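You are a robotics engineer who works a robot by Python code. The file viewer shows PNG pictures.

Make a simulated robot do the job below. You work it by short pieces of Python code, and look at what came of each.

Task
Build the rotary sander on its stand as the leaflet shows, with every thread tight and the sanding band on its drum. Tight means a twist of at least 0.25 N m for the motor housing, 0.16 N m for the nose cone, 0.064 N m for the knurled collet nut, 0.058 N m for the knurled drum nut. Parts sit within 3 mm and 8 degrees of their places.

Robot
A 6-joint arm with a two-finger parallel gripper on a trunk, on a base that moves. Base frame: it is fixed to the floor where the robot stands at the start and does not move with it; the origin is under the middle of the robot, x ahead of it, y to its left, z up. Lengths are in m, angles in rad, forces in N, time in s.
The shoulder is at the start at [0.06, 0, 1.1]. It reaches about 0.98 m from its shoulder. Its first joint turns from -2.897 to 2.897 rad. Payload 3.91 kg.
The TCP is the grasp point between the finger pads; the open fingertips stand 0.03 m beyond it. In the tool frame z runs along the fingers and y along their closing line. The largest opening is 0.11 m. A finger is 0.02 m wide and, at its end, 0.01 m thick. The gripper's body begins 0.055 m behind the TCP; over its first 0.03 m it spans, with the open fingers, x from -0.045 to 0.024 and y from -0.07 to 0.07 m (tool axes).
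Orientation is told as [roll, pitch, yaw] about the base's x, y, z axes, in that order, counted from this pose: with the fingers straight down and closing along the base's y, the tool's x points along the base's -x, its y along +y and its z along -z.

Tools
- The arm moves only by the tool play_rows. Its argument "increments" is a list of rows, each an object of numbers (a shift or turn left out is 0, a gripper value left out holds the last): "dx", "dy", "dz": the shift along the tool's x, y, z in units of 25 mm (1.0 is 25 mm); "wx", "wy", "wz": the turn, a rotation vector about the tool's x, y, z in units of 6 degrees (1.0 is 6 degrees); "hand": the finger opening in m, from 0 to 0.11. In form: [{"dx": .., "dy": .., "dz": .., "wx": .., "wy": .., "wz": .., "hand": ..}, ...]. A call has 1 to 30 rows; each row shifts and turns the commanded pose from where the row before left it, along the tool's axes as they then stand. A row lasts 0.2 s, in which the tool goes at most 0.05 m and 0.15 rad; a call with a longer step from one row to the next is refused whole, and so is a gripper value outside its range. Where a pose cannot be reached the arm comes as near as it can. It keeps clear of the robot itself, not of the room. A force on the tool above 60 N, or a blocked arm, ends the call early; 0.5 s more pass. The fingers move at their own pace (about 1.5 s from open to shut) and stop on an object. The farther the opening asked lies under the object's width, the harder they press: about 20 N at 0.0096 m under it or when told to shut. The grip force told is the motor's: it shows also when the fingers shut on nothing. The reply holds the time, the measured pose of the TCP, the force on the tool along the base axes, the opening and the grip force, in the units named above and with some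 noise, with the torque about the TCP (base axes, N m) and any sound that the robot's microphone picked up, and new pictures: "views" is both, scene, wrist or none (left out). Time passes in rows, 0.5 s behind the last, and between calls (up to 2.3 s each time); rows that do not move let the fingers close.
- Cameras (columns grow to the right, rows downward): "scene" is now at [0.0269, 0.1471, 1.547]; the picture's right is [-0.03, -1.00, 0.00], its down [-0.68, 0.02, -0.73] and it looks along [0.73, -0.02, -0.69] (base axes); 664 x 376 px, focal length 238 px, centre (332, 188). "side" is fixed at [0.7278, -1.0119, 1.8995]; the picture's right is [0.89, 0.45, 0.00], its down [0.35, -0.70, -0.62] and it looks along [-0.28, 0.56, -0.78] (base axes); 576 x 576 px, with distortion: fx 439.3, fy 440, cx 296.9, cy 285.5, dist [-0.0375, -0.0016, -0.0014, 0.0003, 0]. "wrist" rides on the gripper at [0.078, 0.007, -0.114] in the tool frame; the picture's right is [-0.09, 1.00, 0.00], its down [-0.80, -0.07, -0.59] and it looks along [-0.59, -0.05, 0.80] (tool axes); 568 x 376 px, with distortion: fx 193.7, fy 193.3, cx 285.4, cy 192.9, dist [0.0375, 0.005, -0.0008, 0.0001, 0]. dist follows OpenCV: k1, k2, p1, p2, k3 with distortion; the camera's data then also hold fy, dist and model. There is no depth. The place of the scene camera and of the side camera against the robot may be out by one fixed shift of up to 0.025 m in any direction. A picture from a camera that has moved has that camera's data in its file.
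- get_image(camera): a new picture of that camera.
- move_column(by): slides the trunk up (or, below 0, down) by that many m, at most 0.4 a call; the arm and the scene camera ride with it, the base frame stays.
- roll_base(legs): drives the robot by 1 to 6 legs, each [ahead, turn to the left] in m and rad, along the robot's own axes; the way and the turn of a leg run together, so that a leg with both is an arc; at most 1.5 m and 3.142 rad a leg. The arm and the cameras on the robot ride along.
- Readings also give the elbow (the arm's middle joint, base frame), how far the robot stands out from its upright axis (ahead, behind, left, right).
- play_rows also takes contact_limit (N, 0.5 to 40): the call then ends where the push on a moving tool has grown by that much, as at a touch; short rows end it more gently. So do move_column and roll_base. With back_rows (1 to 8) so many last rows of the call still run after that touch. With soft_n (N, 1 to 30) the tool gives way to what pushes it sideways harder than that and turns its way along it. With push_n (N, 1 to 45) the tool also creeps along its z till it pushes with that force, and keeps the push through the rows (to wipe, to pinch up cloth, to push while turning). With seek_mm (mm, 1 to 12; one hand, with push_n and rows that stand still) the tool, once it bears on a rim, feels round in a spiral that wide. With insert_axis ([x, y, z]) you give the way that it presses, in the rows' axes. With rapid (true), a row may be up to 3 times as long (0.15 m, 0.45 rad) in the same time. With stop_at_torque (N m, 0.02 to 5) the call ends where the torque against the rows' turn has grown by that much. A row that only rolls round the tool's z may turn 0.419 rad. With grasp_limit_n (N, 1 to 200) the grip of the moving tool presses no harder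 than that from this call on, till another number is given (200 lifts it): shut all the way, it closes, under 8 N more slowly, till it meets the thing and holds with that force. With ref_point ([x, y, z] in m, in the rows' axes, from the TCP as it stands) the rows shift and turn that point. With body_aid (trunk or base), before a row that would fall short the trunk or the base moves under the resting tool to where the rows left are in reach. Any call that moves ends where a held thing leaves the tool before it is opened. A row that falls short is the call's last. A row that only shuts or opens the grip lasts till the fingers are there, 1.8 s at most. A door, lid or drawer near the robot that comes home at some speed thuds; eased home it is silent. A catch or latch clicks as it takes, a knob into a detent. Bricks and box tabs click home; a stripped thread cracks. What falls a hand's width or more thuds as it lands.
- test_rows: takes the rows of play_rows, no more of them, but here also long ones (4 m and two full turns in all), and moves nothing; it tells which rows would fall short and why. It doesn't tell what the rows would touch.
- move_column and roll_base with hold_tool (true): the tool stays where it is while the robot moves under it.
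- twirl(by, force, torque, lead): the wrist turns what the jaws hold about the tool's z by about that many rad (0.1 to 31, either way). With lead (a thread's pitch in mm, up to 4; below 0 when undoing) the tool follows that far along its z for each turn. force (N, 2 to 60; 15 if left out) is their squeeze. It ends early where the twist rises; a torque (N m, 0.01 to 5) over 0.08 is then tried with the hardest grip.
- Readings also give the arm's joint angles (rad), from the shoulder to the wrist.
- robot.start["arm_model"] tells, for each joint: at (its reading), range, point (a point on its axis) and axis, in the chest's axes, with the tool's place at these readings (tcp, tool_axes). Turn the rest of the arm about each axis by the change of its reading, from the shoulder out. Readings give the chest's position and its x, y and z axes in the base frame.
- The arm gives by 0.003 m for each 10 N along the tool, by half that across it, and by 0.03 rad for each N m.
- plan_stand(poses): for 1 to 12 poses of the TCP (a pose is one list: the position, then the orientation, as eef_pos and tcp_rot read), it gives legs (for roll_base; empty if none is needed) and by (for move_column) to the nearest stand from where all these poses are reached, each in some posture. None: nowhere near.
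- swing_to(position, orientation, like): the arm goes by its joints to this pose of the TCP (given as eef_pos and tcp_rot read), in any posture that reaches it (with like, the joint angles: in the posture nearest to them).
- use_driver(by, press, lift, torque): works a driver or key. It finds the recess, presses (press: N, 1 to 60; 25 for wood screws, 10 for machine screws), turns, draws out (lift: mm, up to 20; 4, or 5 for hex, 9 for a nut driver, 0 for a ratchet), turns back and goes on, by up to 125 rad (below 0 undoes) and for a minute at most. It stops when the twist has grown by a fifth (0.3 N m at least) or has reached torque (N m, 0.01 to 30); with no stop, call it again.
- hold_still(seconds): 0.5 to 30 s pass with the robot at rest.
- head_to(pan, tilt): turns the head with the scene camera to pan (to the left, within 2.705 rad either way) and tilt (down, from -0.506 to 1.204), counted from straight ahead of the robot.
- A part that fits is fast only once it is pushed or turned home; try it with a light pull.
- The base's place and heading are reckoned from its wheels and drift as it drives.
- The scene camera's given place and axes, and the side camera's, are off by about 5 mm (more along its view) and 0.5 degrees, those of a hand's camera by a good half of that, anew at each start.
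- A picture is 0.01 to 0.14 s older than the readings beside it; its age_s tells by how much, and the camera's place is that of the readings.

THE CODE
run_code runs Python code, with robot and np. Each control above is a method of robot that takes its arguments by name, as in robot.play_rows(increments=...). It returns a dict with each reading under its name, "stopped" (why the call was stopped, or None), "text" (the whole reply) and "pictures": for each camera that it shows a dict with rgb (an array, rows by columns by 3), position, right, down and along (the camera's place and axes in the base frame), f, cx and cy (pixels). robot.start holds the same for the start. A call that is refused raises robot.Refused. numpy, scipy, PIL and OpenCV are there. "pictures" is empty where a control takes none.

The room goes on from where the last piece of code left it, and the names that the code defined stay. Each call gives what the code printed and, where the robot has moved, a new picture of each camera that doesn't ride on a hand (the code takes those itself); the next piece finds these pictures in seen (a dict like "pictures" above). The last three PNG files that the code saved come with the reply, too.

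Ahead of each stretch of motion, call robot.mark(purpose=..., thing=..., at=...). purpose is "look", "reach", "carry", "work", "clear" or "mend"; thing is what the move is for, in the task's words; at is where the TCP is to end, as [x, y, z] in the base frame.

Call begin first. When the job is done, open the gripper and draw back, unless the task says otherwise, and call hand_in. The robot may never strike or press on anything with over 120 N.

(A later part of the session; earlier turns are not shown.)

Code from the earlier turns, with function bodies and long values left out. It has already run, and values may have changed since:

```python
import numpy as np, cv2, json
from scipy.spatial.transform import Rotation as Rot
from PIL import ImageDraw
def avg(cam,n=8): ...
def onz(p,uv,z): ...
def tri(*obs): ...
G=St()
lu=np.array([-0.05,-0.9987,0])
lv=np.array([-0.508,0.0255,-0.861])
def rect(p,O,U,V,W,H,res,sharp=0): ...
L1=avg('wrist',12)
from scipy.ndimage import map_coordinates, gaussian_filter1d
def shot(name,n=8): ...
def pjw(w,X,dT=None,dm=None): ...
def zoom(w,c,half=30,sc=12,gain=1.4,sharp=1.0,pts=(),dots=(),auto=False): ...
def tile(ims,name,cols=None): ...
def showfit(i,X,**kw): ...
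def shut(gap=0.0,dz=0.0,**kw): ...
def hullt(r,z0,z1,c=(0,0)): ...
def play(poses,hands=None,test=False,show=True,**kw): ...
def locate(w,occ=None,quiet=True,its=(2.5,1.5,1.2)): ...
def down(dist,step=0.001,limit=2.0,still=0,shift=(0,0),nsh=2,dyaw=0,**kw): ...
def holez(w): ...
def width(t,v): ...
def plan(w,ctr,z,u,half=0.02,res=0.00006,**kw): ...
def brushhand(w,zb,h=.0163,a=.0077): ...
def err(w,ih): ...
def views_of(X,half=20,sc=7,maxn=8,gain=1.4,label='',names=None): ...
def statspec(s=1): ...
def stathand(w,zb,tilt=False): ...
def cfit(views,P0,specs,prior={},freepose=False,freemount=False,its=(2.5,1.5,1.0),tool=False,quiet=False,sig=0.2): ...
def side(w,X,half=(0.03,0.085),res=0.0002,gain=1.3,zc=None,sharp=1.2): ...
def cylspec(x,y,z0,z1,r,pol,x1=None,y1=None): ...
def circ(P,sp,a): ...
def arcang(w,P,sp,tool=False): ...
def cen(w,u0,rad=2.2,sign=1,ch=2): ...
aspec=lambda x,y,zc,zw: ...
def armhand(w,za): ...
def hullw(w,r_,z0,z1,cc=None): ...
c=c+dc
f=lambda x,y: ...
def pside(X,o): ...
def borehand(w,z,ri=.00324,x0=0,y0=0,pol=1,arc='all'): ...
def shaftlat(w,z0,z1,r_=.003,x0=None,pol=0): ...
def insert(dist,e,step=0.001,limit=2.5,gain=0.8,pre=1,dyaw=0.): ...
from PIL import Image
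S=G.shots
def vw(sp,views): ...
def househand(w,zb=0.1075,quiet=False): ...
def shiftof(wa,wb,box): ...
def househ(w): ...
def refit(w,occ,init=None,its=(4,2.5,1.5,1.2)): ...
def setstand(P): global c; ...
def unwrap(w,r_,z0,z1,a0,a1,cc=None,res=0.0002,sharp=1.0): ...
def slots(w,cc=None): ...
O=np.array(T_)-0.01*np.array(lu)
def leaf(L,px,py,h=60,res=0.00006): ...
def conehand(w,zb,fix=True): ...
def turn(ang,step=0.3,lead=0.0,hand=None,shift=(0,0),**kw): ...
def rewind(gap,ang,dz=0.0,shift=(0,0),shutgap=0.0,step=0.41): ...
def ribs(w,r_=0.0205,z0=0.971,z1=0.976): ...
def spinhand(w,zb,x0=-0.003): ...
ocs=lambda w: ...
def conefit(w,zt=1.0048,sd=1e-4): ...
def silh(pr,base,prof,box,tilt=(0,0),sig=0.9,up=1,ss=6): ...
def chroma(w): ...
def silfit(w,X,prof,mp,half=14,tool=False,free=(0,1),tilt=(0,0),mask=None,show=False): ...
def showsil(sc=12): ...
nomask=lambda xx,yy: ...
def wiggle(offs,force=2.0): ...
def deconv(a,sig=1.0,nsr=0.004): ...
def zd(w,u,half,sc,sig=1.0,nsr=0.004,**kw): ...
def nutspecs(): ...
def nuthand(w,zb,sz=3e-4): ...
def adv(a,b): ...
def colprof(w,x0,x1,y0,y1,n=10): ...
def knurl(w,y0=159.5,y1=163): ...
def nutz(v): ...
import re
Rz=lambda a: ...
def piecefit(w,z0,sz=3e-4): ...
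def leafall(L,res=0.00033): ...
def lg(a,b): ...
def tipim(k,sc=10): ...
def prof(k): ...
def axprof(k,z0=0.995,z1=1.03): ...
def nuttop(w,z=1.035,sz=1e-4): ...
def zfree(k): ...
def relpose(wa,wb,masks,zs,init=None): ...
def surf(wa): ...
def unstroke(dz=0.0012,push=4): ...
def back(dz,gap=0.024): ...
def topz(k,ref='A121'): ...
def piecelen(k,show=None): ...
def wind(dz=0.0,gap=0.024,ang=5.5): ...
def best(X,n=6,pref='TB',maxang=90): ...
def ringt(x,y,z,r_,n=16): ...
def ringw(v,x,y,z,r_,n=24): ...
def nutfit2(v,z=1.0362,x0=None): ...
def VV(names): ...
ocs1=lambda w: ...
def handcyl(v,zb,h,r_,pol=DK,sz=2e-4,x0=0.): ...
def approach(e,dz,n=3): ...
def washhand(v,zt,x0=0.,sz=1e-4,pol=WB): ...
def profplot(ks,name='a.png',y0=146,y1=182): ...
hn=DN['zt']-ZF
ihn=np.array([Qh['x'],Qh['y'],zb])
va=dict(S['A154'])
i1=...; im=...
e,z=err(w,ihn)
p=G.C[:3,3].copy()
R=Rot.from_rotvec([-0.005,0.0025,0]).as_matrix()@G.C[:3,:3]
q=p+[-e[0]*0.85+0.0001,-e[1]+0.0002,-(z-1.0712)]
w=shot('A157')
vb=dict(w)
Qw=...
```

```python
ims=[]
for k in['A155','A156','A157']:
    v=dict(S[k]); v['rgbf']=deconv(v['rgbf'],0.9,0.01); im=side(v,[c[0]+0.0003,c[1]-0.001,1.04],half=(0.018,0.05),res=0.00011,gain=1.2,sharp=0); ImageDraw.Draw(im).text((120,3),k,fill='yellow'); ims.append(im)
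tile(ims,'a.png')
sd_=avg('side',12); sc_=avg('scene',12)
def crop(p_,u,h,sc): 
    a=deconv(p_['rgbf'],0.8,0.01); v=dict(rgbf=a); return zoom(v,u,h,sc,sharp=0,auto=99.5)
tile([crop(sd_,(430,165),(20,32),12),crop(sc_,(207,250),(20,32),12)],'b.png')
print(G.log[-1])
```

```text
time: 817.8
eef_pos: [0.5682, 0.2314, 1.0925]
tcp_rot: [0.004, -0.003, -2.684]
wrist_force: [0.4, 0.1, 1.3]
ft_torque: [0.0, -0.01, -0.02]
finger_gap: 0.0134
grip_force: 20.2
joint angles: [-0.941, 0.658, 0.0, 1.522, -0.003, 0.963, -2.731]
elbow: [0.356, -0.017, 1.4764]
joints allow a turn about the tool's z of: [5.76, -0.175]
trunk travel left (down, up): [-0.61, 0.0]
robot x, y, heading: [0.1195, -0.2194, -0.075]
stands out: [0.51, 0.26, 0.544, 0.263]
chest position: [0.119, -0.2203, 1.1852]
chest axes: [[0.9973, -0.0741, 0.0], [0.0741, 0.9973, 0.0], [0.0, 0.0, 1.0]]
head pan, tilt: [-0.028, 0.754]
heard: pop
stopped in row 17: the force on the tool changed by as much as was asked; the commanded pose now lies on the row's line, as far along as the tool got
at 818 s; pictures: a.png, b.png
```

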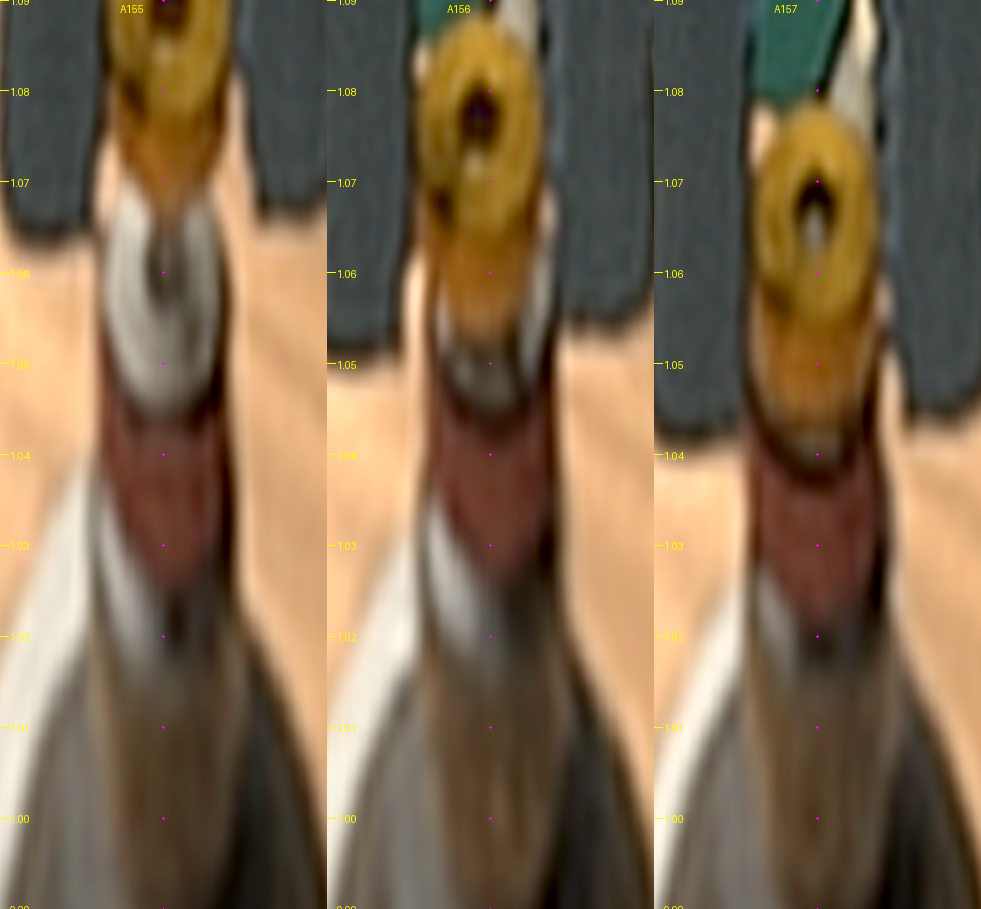

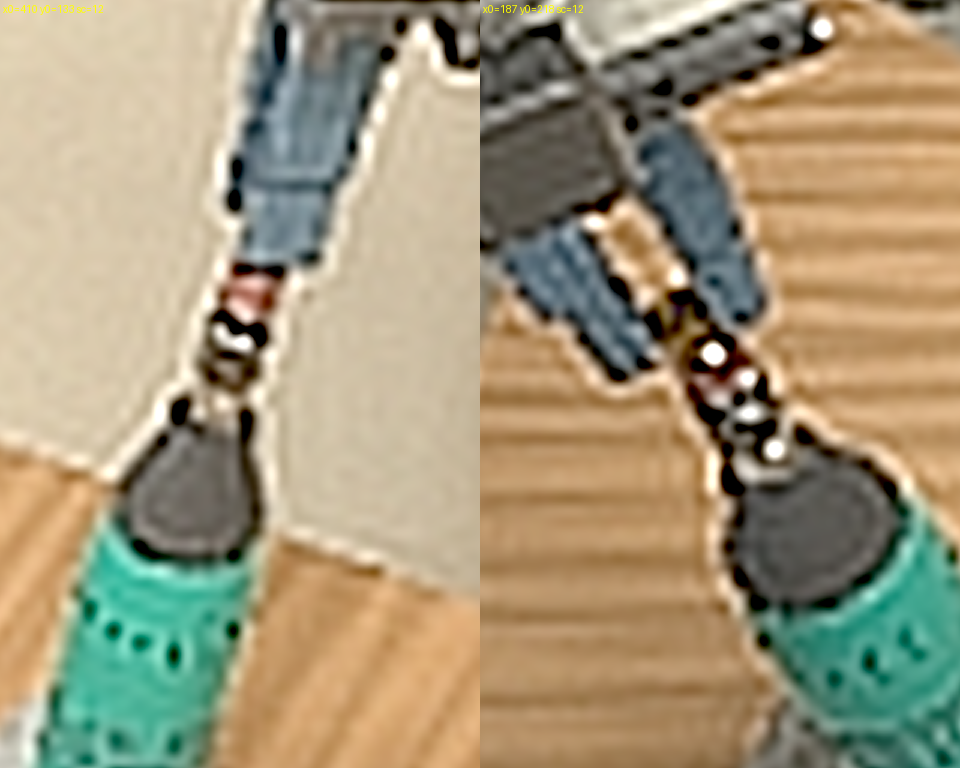

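```python
robot.mark(purpose='mend',thing='mandrel',at=[c[0],c[1],1.098])
r=down(-0.0056,step=0.0007,limit=5,still=2)
w=shot('A158'); locate(w,ocs1(w)); print('err',err(w,ihn))
def sides(ks,name='a.png'):
    ims=[]
    for k in ks:
        v=dict(S[k]); v['rgbf']=deconv(v['rgbf'],0.9,0.01); im=side(v,[c[0]+0.0003,c[1]-0.001,1.04],half=(0.018,0.05),res=0.00011,gain=1.2,sharp=0); ImageDraw.Draw(im).text((120,3),k,fill='yellow'); ims.append(im)
    tile(ims,name)
sides(['A156','A157','A158'])
```

```text
t 819.9 p [0.5673 0.2315 1.0978] rpy [0.004, -0.003, -2.684] F [0.28, -0.48, -0.31] T [-0.03, -0.03, -0.01] gap 0.0134 grip 20.0 q6 -2.731
   fused [0.5678 0.2316 1.0988] [ 0.0025 -0.0014 -2.6838]
A158 pose [0.5678 0.2316 1.0987] [ 0.0033 -0.0014 -2.6838] minus cmd [-0.3973 -0.3535  2.2365] [ 1.3977 -2.7276 -0.6564]
located n 113 dT [ 0.8474  0.0182  0.9159  0.0241 -1.5067  0.1282]
err (array([ 0.0004, -0.0002]), np.float64(1.06619551305135))
at 820 s; pictures: scene, side, a.png
```

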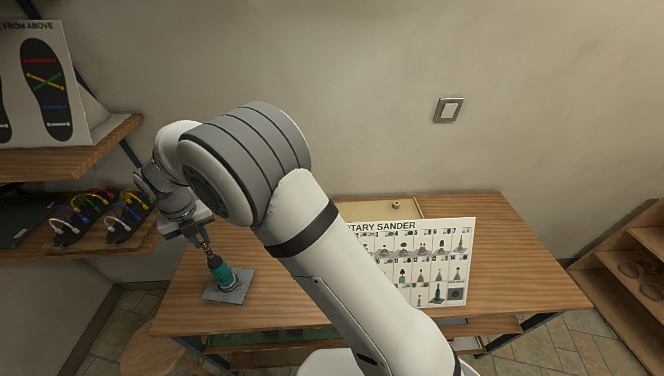

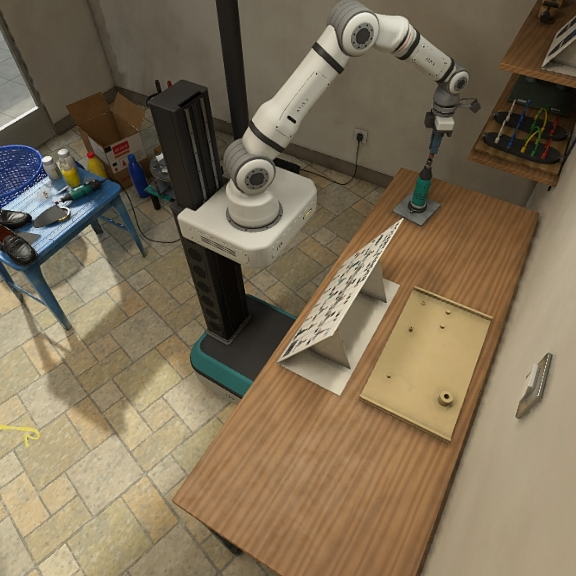

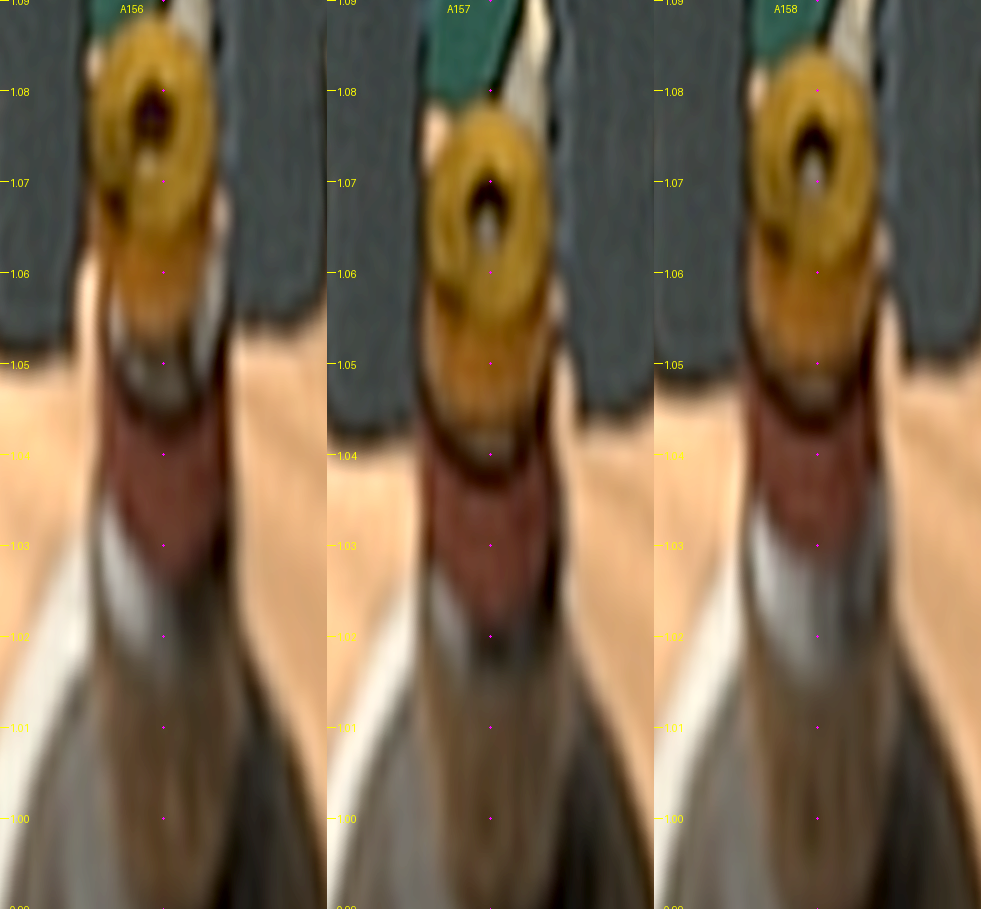

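```python
r=down(0.007,step=0.001,limit=2.0)
w=shot('A159'); locate(w,ocs1(w)); print('err',err(w,ihn))
a=w['T'][0]; p=G.C[:3,3].copy(); R=G.C[:3,:3].copy(); e,_=err(w,[0,0,0.03]); print('axis err',e)
dz=a[2]-1.0678; q=p+[-e[0]*0.8,-e[1]*0.8,-dz]
r=play([(p,R)]+[(p+(q-p)*f,R) for f in(0.2,0.55,0.85,1,1)],[0.025]*6)
w=shot('A160'); locate(w,ocs1(w)); print('err',err(w,[0,0,0.03]))
sides(['A156','A159','A160'])
zd(w,(287,172),(22,28),14,sig=0.9,nsr=0.01,auto=99).save('b.png')
```

```text
t 822.0 p [0.5682 0.2324 1.0931] rpy [0.004, -0.003, -2.684] F [0.1, 0.5, 1.0] T [0.02, 0.0, 0.01] gap 0.0134 grip 19.8 q6 -2.73
   >> stopped in row 7: the force on the tool changed by as much as was asked; the commanded pose now lies on the row's line, as far along as the tool got
   fused [0.5682 0.2321 1.093 ] [ 0.0025 -0.0013 -2.6844]
A159 pose [0.5681 0.2322 1.0928] [ 0.0034 -0.0009 -2.6846] minus cmd [-0.0834  0.3246  2.1668] [ 1.6018 -3.2047 -1.362 ]
located n 113 dT [ 0.3014 -0.0883  1.0454 -0.1725 -0.4476  0.5005]
err (array([0.0002, 0.0004]), np.float64(1.0604095598787666))
axis err [0.0011 0.0008]
t 823.8 p [0.5679 0.2309 1.0677] rpy [0.004, -0.003, -2.684] F [0.2, 0.5, 0.6] T [0.01, -0.02, -0.03] gap 0.0252 grip 0.1 q6 -2.731
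   fused [0.5676 0.2308 1.0675] [ 0.0027 -0.002  -2.6838]
A160 pose [0.5677 0.2308 1.0676] [ 0.0032 -0.0019 -2.6839] minus cmd [ 0.347  -0.5077  3.0314] [ 1.3209 -2.226  -0.6652]
located n 113 dT [ 0.7097  0.1352  0.7938  0.3209 -1.0665  0.3748]
err (array([ 0.001 , -0.0005]), np.float64(1.0384131482152836))
at 824 s; pictures: scene, side, a.png, b.png
```

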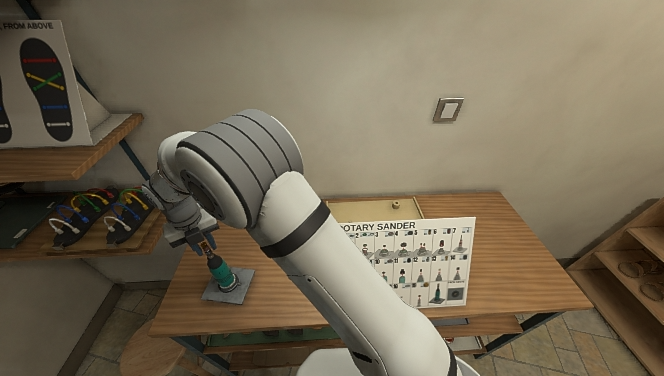

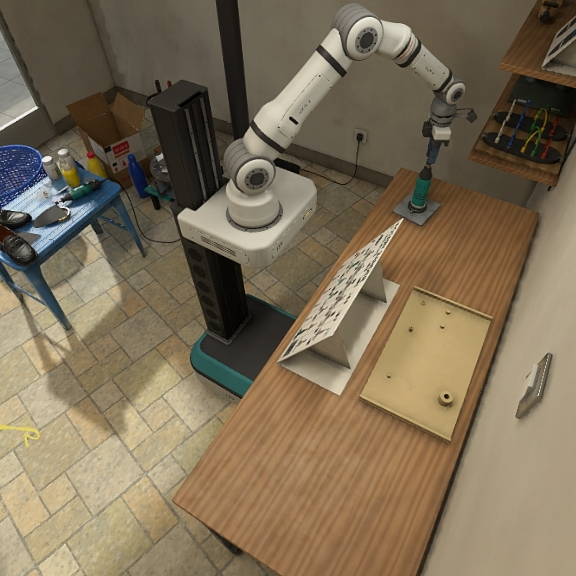

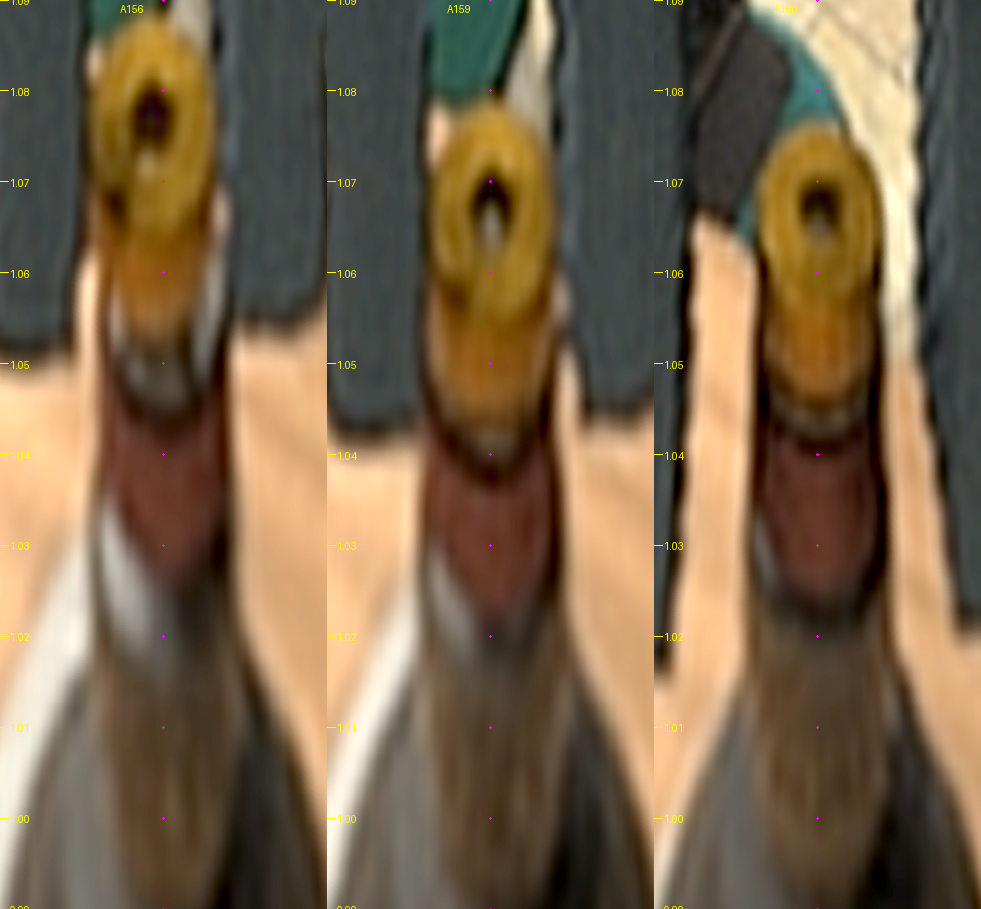

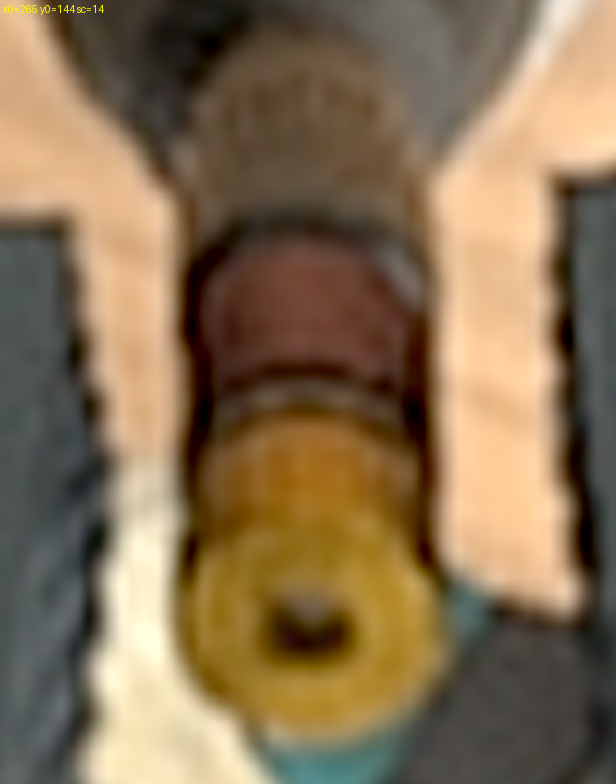

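```python
r=shut(0.0,dz=-0.0012)
w=shot('A161'); locate(w,ocs1(w)); print('err',err(w,[0,0,0.03]))
if G.r['finger_gap']<0.0152:
    r=down(-0.009,step=0.0015,limit=3,still=1)
    w=shot('A162'); locate(w,ocs1(w)); print('err',err(w,[0,0,0.03]))
    tile([zd(S[k],(287,170),(18,28),14,sig=0.9,nsr=0.01,auto=99) for k in('A161','A162')],'a.png')
```

```text
t 824.6 p [0.5669 0.2318 1.066 ] rpy [0.004, -0.003, -2.684] F [1.0, -0.6, 0.2] T [0.02, 0.0, 0.0] gap 0.0144 grip 20.2 q6 -2.73
   fused [0.5673 0.2313 1.0665] [ 0.0024 -0.0014 -2.6843]
A161 pose [0.5673 0.2315 1.0661] [ 0.0027 -0.0013 -2.6844] minus cmd [-0.0775  0.1713  2.7513] [ 2.0586 -2.5556 -1.2568]
located n 113 dT [ 0.6515 -0.2429  0.7471 -0.323  -0.9521  0.4109]
err (array([ 0.0006, -0.0001]), np.float64(1.036886359730413))
t 826.3 p [0.5668 0.2317 1.074 ] rpy [0.004, -0.003, -2.684] F [-0.4, 0.5, -0.8] T [-0.02, 0.02, 0.0] gap 0.0144 grip 20.1 q6 -2.73
   fused [0.567  0.2316 1.0745] [ 0.0025 -0.0014 -2.6838]
A162 pose [0.5671 0.2315 1.0744] [ 0.0031 -0.0012 -2.6838] minus cmd [-0.2341  0.1568  1.9996] [ 1.6365 -2.7869 -0.6105]
located n 112 dT [ 0.4581  0.0796  0.9971  0.1544 -0.6954  0.3285]
err (array([0.0002, 0.0002]), np.float64(1.0453845511756519))
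at 826 s; pictures: scene, side, a.png
```

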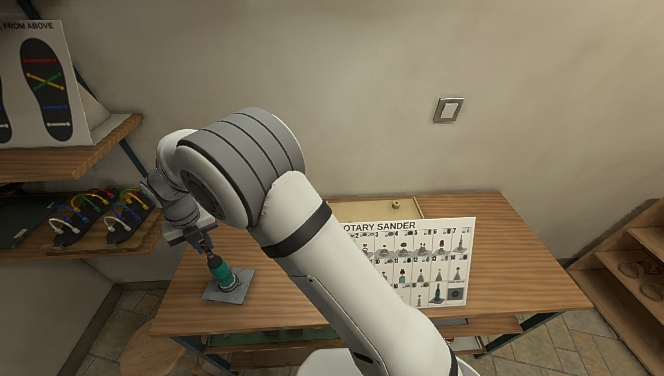

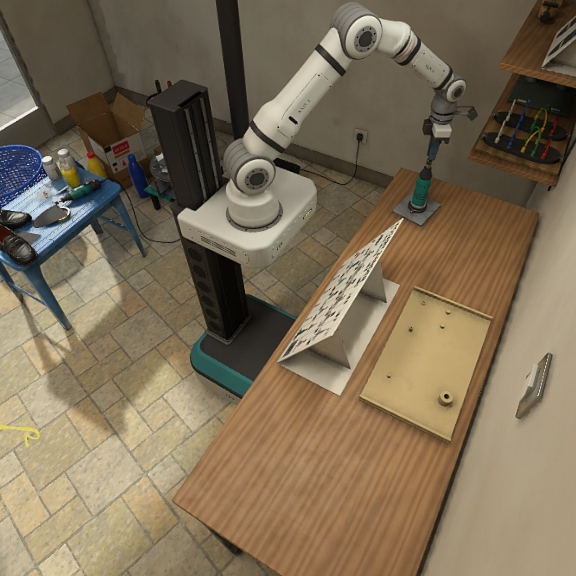

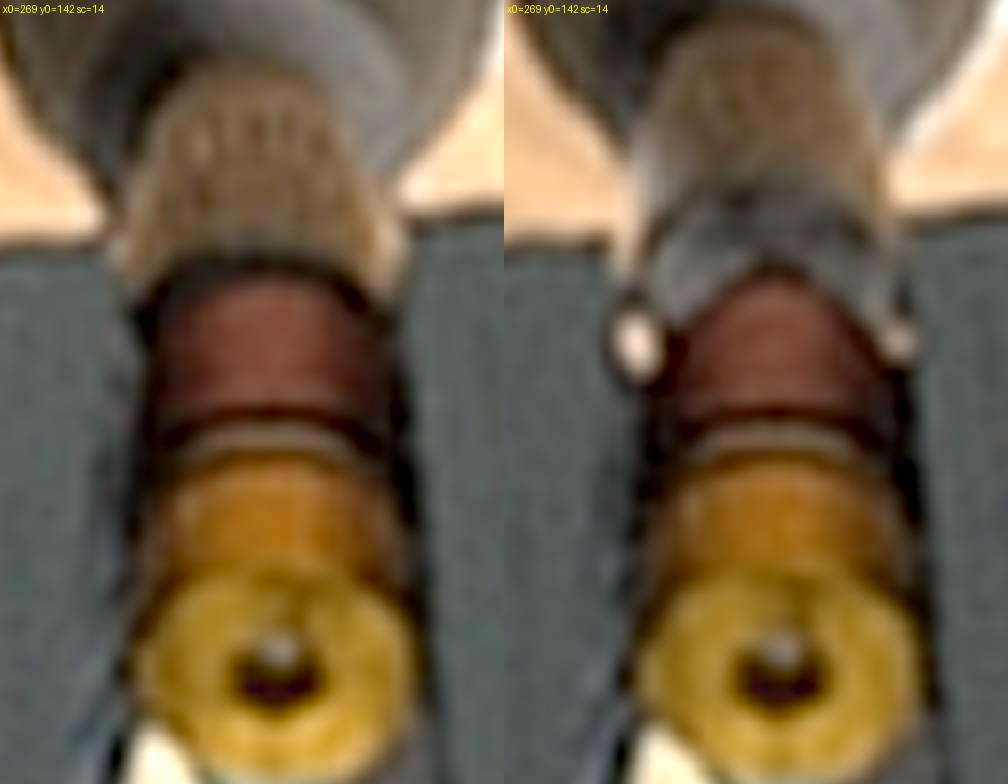

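```python
r=down(0.0077,step=0.0007,limit=3.0,still=1)
w=shot('A163'); locate(w,ocs1(w)); print('err',err(w,[0,0,0.03]))
tile([zd(S[k],(287,170),(18,28),14,sig=0.9,nsr=0.01,auto=99) for k in('A162','A163')],'a.png')
```

```text
t 828.8 p [0.5673 0.2317 1.0662] rpy [0.004, -0.003, -2.684] F [0.3, 0.4, -0.4] T [0.02, 0.03, 0.02] gap 0.0144 grip 19.3 q6 -2.731
   fused [0.5673 0.2311 1.0668] [ 0.0024 -0.0014 -2.6837]
A163 pose [0.5673 0.2313 1.0664] [ 0.0031 -0.0015 -2.6841] minus cmd [ 0.0003 -0.0274  1.7261] [ 1.6137 -2.539  -0.882 ]
located n 112 dT [ 0.7518 -0.3973  0.8607 -0.6568 -1.1663  0.4014]
err (array([ 0.0008, -0.0005]), np.float64(1.037274748260874))
at 829 s; pictures: scene, side, a.png
```

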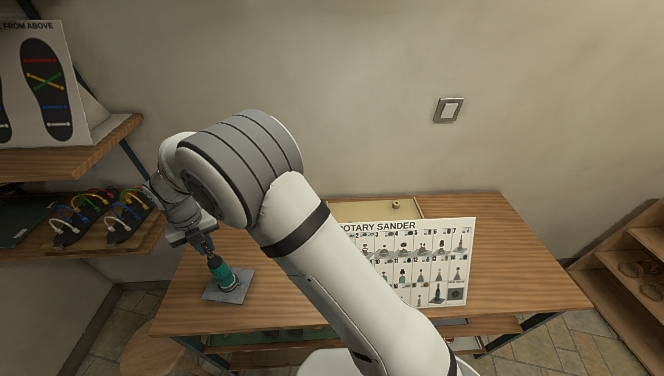

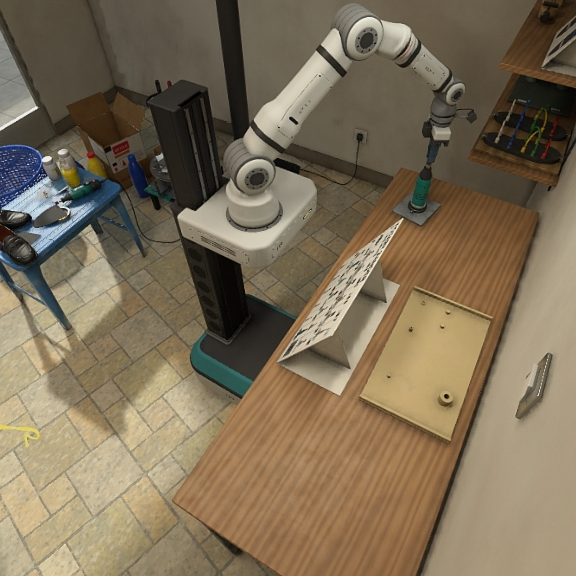

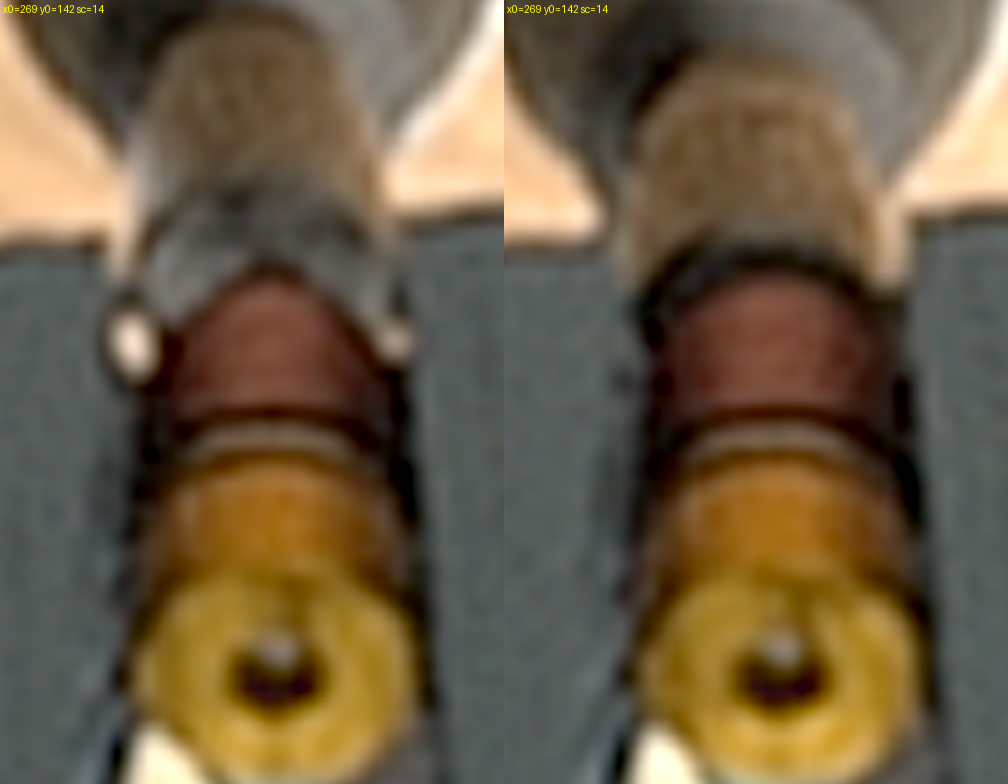

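```python
def leafz(L,px,py,hx,hy,res):
    v=dict(L); v['rgbf']=deconv(L['rgbf'],0.9,0.006)
    a=rect(v,O+np.array(lu)*(px-hx)*0.00033+np.array(lv)*(py-hy)*0.00033,np.array(lu),np.array(lv),2*hx*0.00033,2*hy*0.00033,res,0)
    return Image.fromarray((255*(a/200.).clip(0,1)**0.8).astype(np.uint8))
tile([leafz(L1,x,825,25,55,0.00005) for x in(353,522,692,860)]+[leafz(L1,1029,720,25,55,0.00005)],'a.png')
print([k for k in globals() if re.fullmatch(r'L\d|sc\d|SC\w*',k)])
```

```text
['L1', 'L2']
at 829 s; pictures: a.png
```

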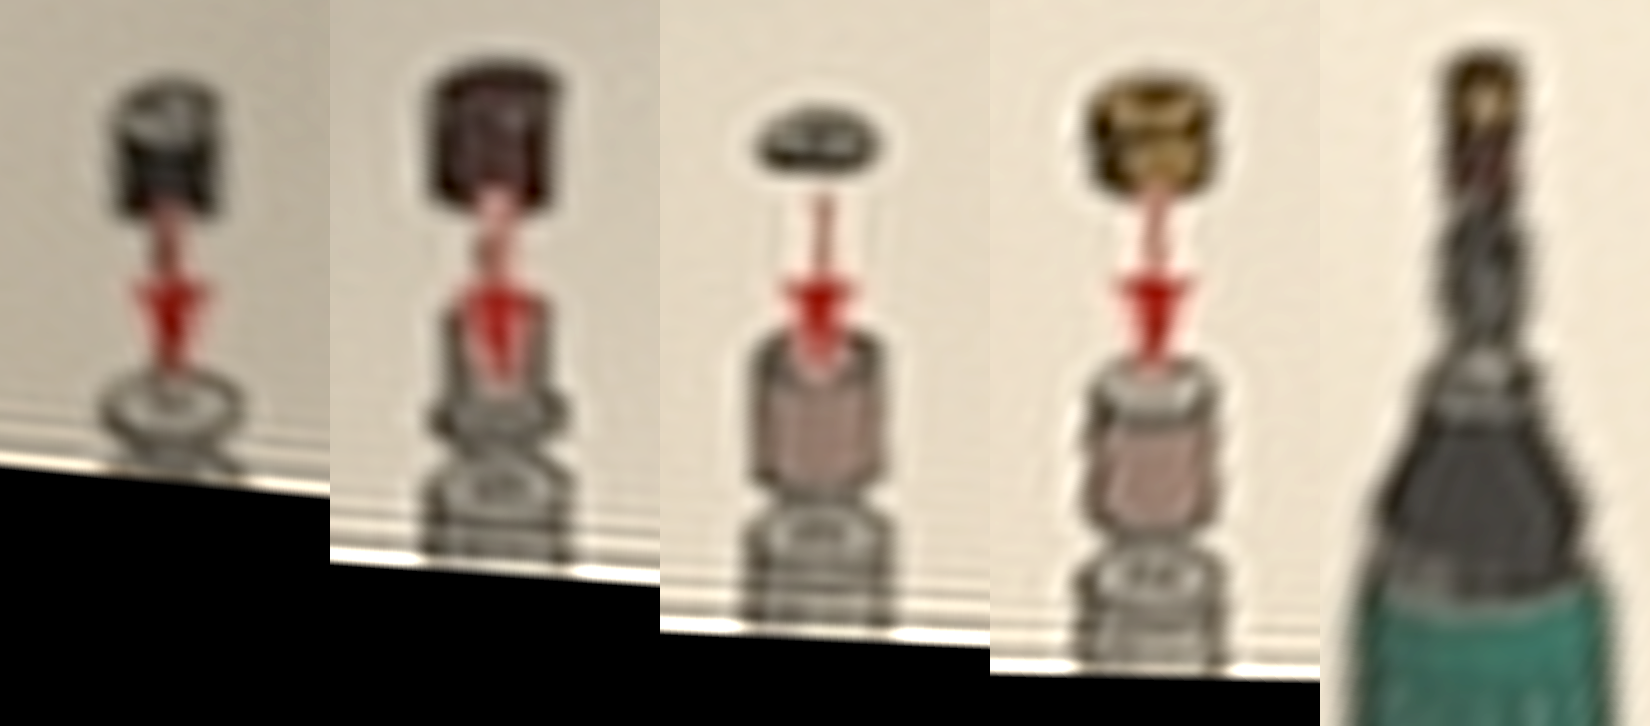

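```python
def zscale(k,r_,name_cc=None,z0=1.025,z1=1.075):
    v=S[k]; g=deconv(v['rgbf'],0.9,0.01); cc=c+G.tgt if name_cc is None else name_cc
    az=v['position'][:2]-cc; az/=np.linalg.norm(az); zs=np.arange(z1,z0,-0.00005); an=np.arctan2(az[1],az[0])+np.linspace(-1.0,1.0,240)
    X=np.stack([np.broadcast_to(cc[0]+r_*np.cos(an),(len(zs),240)),np.broadcast_to(cc[1]+r_*np.sin(an),(len(zs),240)),np.broadcast_to(zs[:,None],(len(zs),240))],-1).reshape(-1,3)
    u=pjw(v,X); a=np.stack([map_coordinates(g[...,i],[u[:,1],u[:,0]],order=3) for i in range(3)],-1).reshape(len(zs),240,3)
    im=Image.fromarray(np.uint8(255*np.clip(a/170.,0,1)**0.8)); dr=ImageDraw.Draw(im)
    for z in np.arange(z0,z1,0.005): y=(z1-z)/0.00005; dr.line([0,y,14,y],fill='yellow'); dr.text((16,y-5),f'{z:.3f}',fill='yellow')
    dr.text((150,3),k,fill='cyan'); return im
tile([zscale(k,0.0074) for k in('A148','A154','A155','A158','A159','A160','A162')],'a.png')
```

```text
at 829 s; pictures: a.png
```

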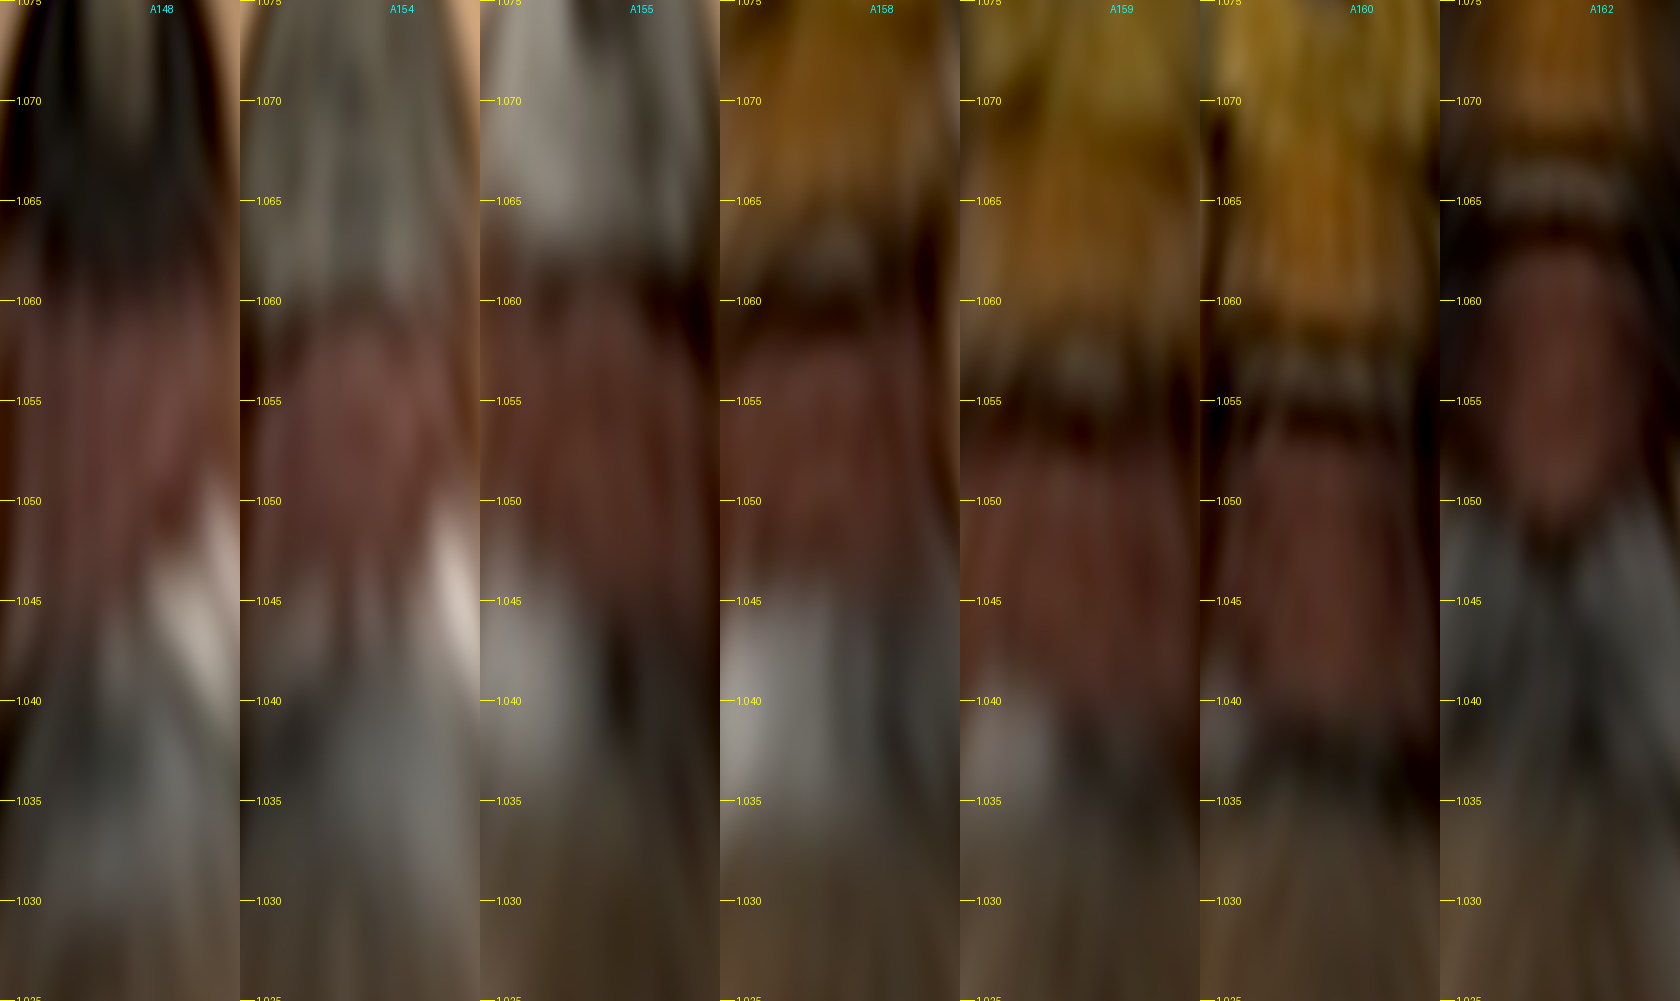

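```python
p=G.C[:3,3].copy(); R=G.C[:3,:3].copy()
zs=[0.003,0.008,0.013,0.016,0.016]
r=play([(p+[0,0,z],R) for z in zs])
w=shot('A164'); locate(w,ocs1(w)); print('err',err(w,[0,0,0.03]))
r=down(0.0135,step=0.0009,limit=3.0,still=1)
w=shot('A165'); locate(w,ocs1(w)); print('err',err(w,[0,0,0.03]))
tile([zd(S[k],(287,168),(18,28),14,sig=0.9,nsr=0.01,auto=99) for k in('A164','A165')],'a.png')
```

```text
t 829.9 p [0.5675 0.231  1.0835] rpy [0.004, -0.003, -2.684] F [0.3, 0.2, 0.2] T [-0.05, 0.03, -0.03] gap 0.0144 grip 20.1 q6 -2.731
   fused [0.5675 0.231  1.0835] [ 0.0025 -0.0014 -2.6838]
A164 pose [0.5675 0.2311 1.0835] [ 0.0034 -0.0014 -2.6839] minus cmd [ 0.186  -0.1601  2.7646] [ 1.3353 -2.7495 -0.7182]
located n 113 dT [ 0.5625 -0.1362  0.888  -0.2366 -0.913   0.2901]
err (array([ 0.0007, -0.0004]), np.float64(1.0543406782609333))
t 833.3 p [0.5665 0.2317 1.0694] rpy [0.004, -0.003, -2.684] F [0.2, 0.2, -0.5] T [0.0, 0.01, 0.0] gap 0.0144 grip 19.8 q6 -2.73
   fused [0.5671 0.2312 1.07  ] [ 0.0025 -0.0014 -2.6844]
A165 pose [0.567  0.2313 1.07  ] [ 0.0029 -0.0014 -2.6844] minus cmd [-0.3759  0.0189  2.7753] [ 1.7737 -2.4871 -1.1931]
located n 113 dT [ 0.8496 -0.1775  0.8522 -0.1836 -1.3123  0.684 ]
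err (array([ 0.0005, -0.0002]), np.float64(1.040815518843336))
at 833 s; pictures: scene, side, a.png
```

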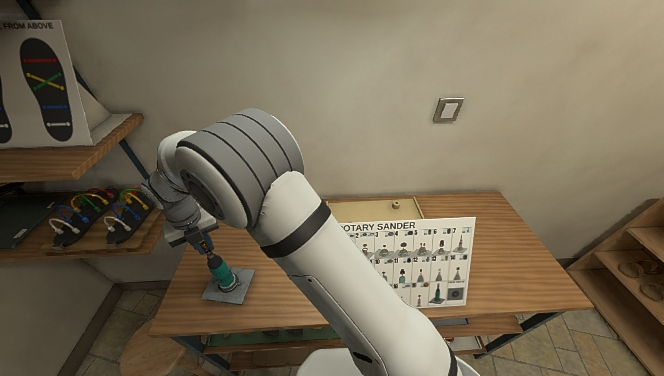

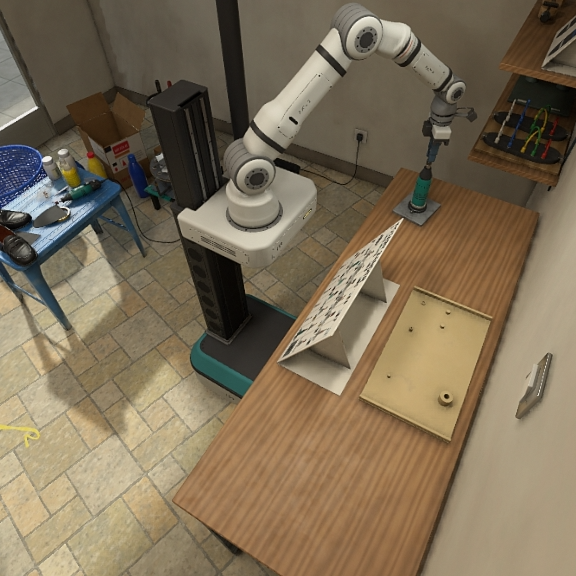

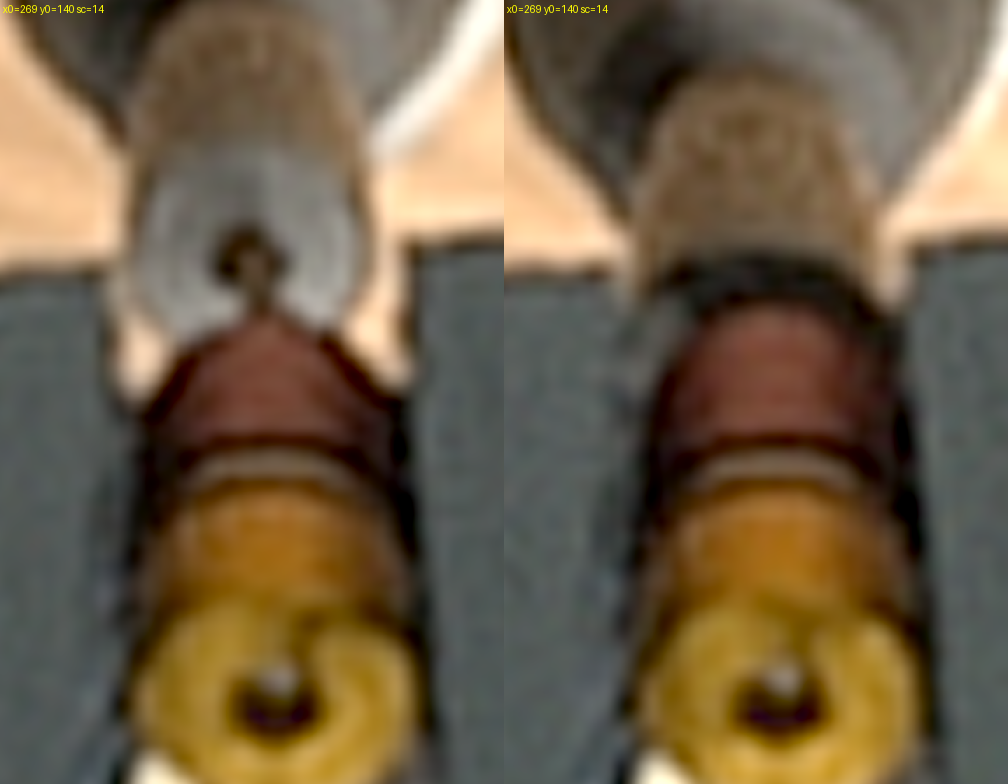

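```python
p=G.C[:3,3].copy(); R=G.C[:3,:3].copy()
zs=[0.004,0.012,0.022,0.04,0.055,0.058,0.048,0.033,0.023,0.0195,0.0195]
r=play([(p+[0,0,z],R) for z in zs],test=True)
w=shot('A166'); locate(w,[hullw(w,0.031,0.84,0.975),hullw(w,0.021,0.97,1.005),hullw(w,0.009,1.0,1.1)])
iht=np.array([-0.0006,0,0.0506]); print('err',err(w,iht))
tile([zd(S[k],(287,156),(14,16),24,sig=0.9,nsr=0.01,auto=99,pts=ringt(iht[0],0,iht[2],0.0016)) for k in('A164','A166')],'a.png')
```

```text
t 835.6 p [0.5675 0.2317 1.0894] rpy [0.004, -0.003, -2.684] F [0.9, 1.0, -0.7] T [-0.02, 0.04, 0.0] gap 0.0144 grip 20.6 q6 -2.73
   fused [0.5677 0.2315 1.0894] [ 0.0027 -0.0019 -2.6844]
A166 pose [0.5676 0.2317 1.089 ] [ 0.0033 -0.0018 -2.6841] minus cmd [0.2847 0.4003 2.3332] [ 1.2067 -2.3744 -0.9132]
located n 113 dT [ 0.358  -0.107   0.7383 -0.0625 -0.5045  0.3429]
err (array([ 0.0001, -0.0001]), np.float64(1.039160474976656))
at 836 s; pictures: scene, side, a.png
```

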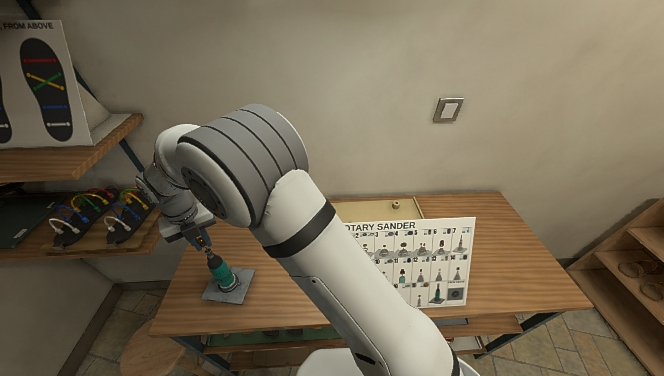

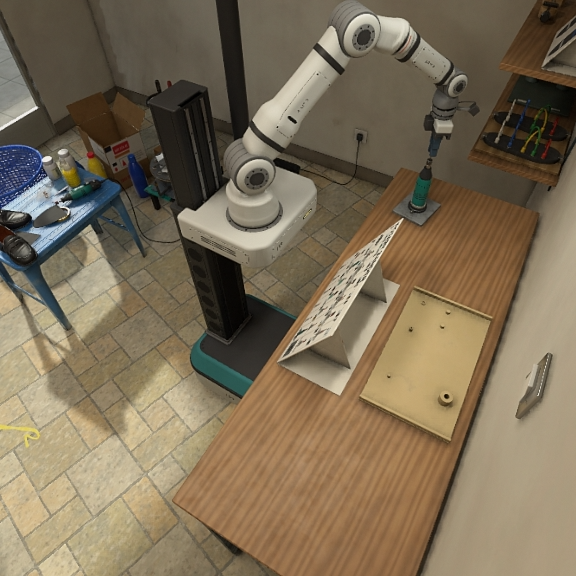

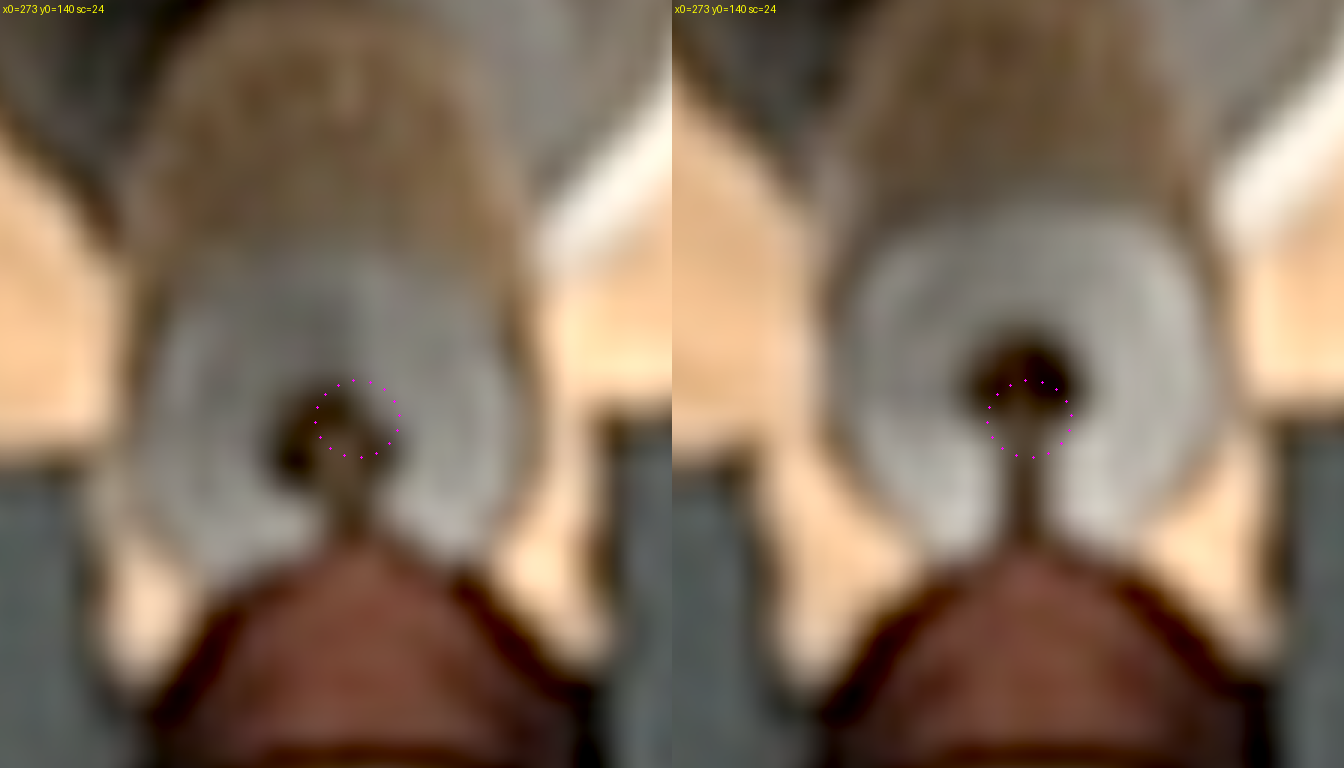

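```python
r=down(0.0225,step=0.001,limit=3.0,still=1)
w=shot('A167'); locate(w,ocs1(w)); print('err',err(w,iht))
tile([zd(S[k],(287,168),(18,28),14,sig=0.9,nsr=0.01,auto=99) for k in('A167',)],'a.png')
```

```text
t 840.6 p [0.5678 0.231  1.0665] rpy [0.004, -0.003, -2.684] F [0.2, -0.5, 0.2] T [0.01, 0.0, 0.0] gap 0.0144 grip 20.0 q6 -2.731
   fused [0.5676 0.2309 1.066 ] [ 0.0029 -0.0026 -2.6837]
A167 pose [0.5675 0.2313 1.0657] [ 0.0034 -0.0017 -2.684 ] minus cmd [0.1671 0.0232 1.5583] [ 1.1911 -2.4409 -0.8482]
located n 112 dT [ 0.7335 -0.0117  0.8293  0.078  -1.1062  0.3467]
err (array([ 0.0004, -0.0004]), np.float64(1.0159762471210705))
at 841 s; pictures: scene, side, a.png
```

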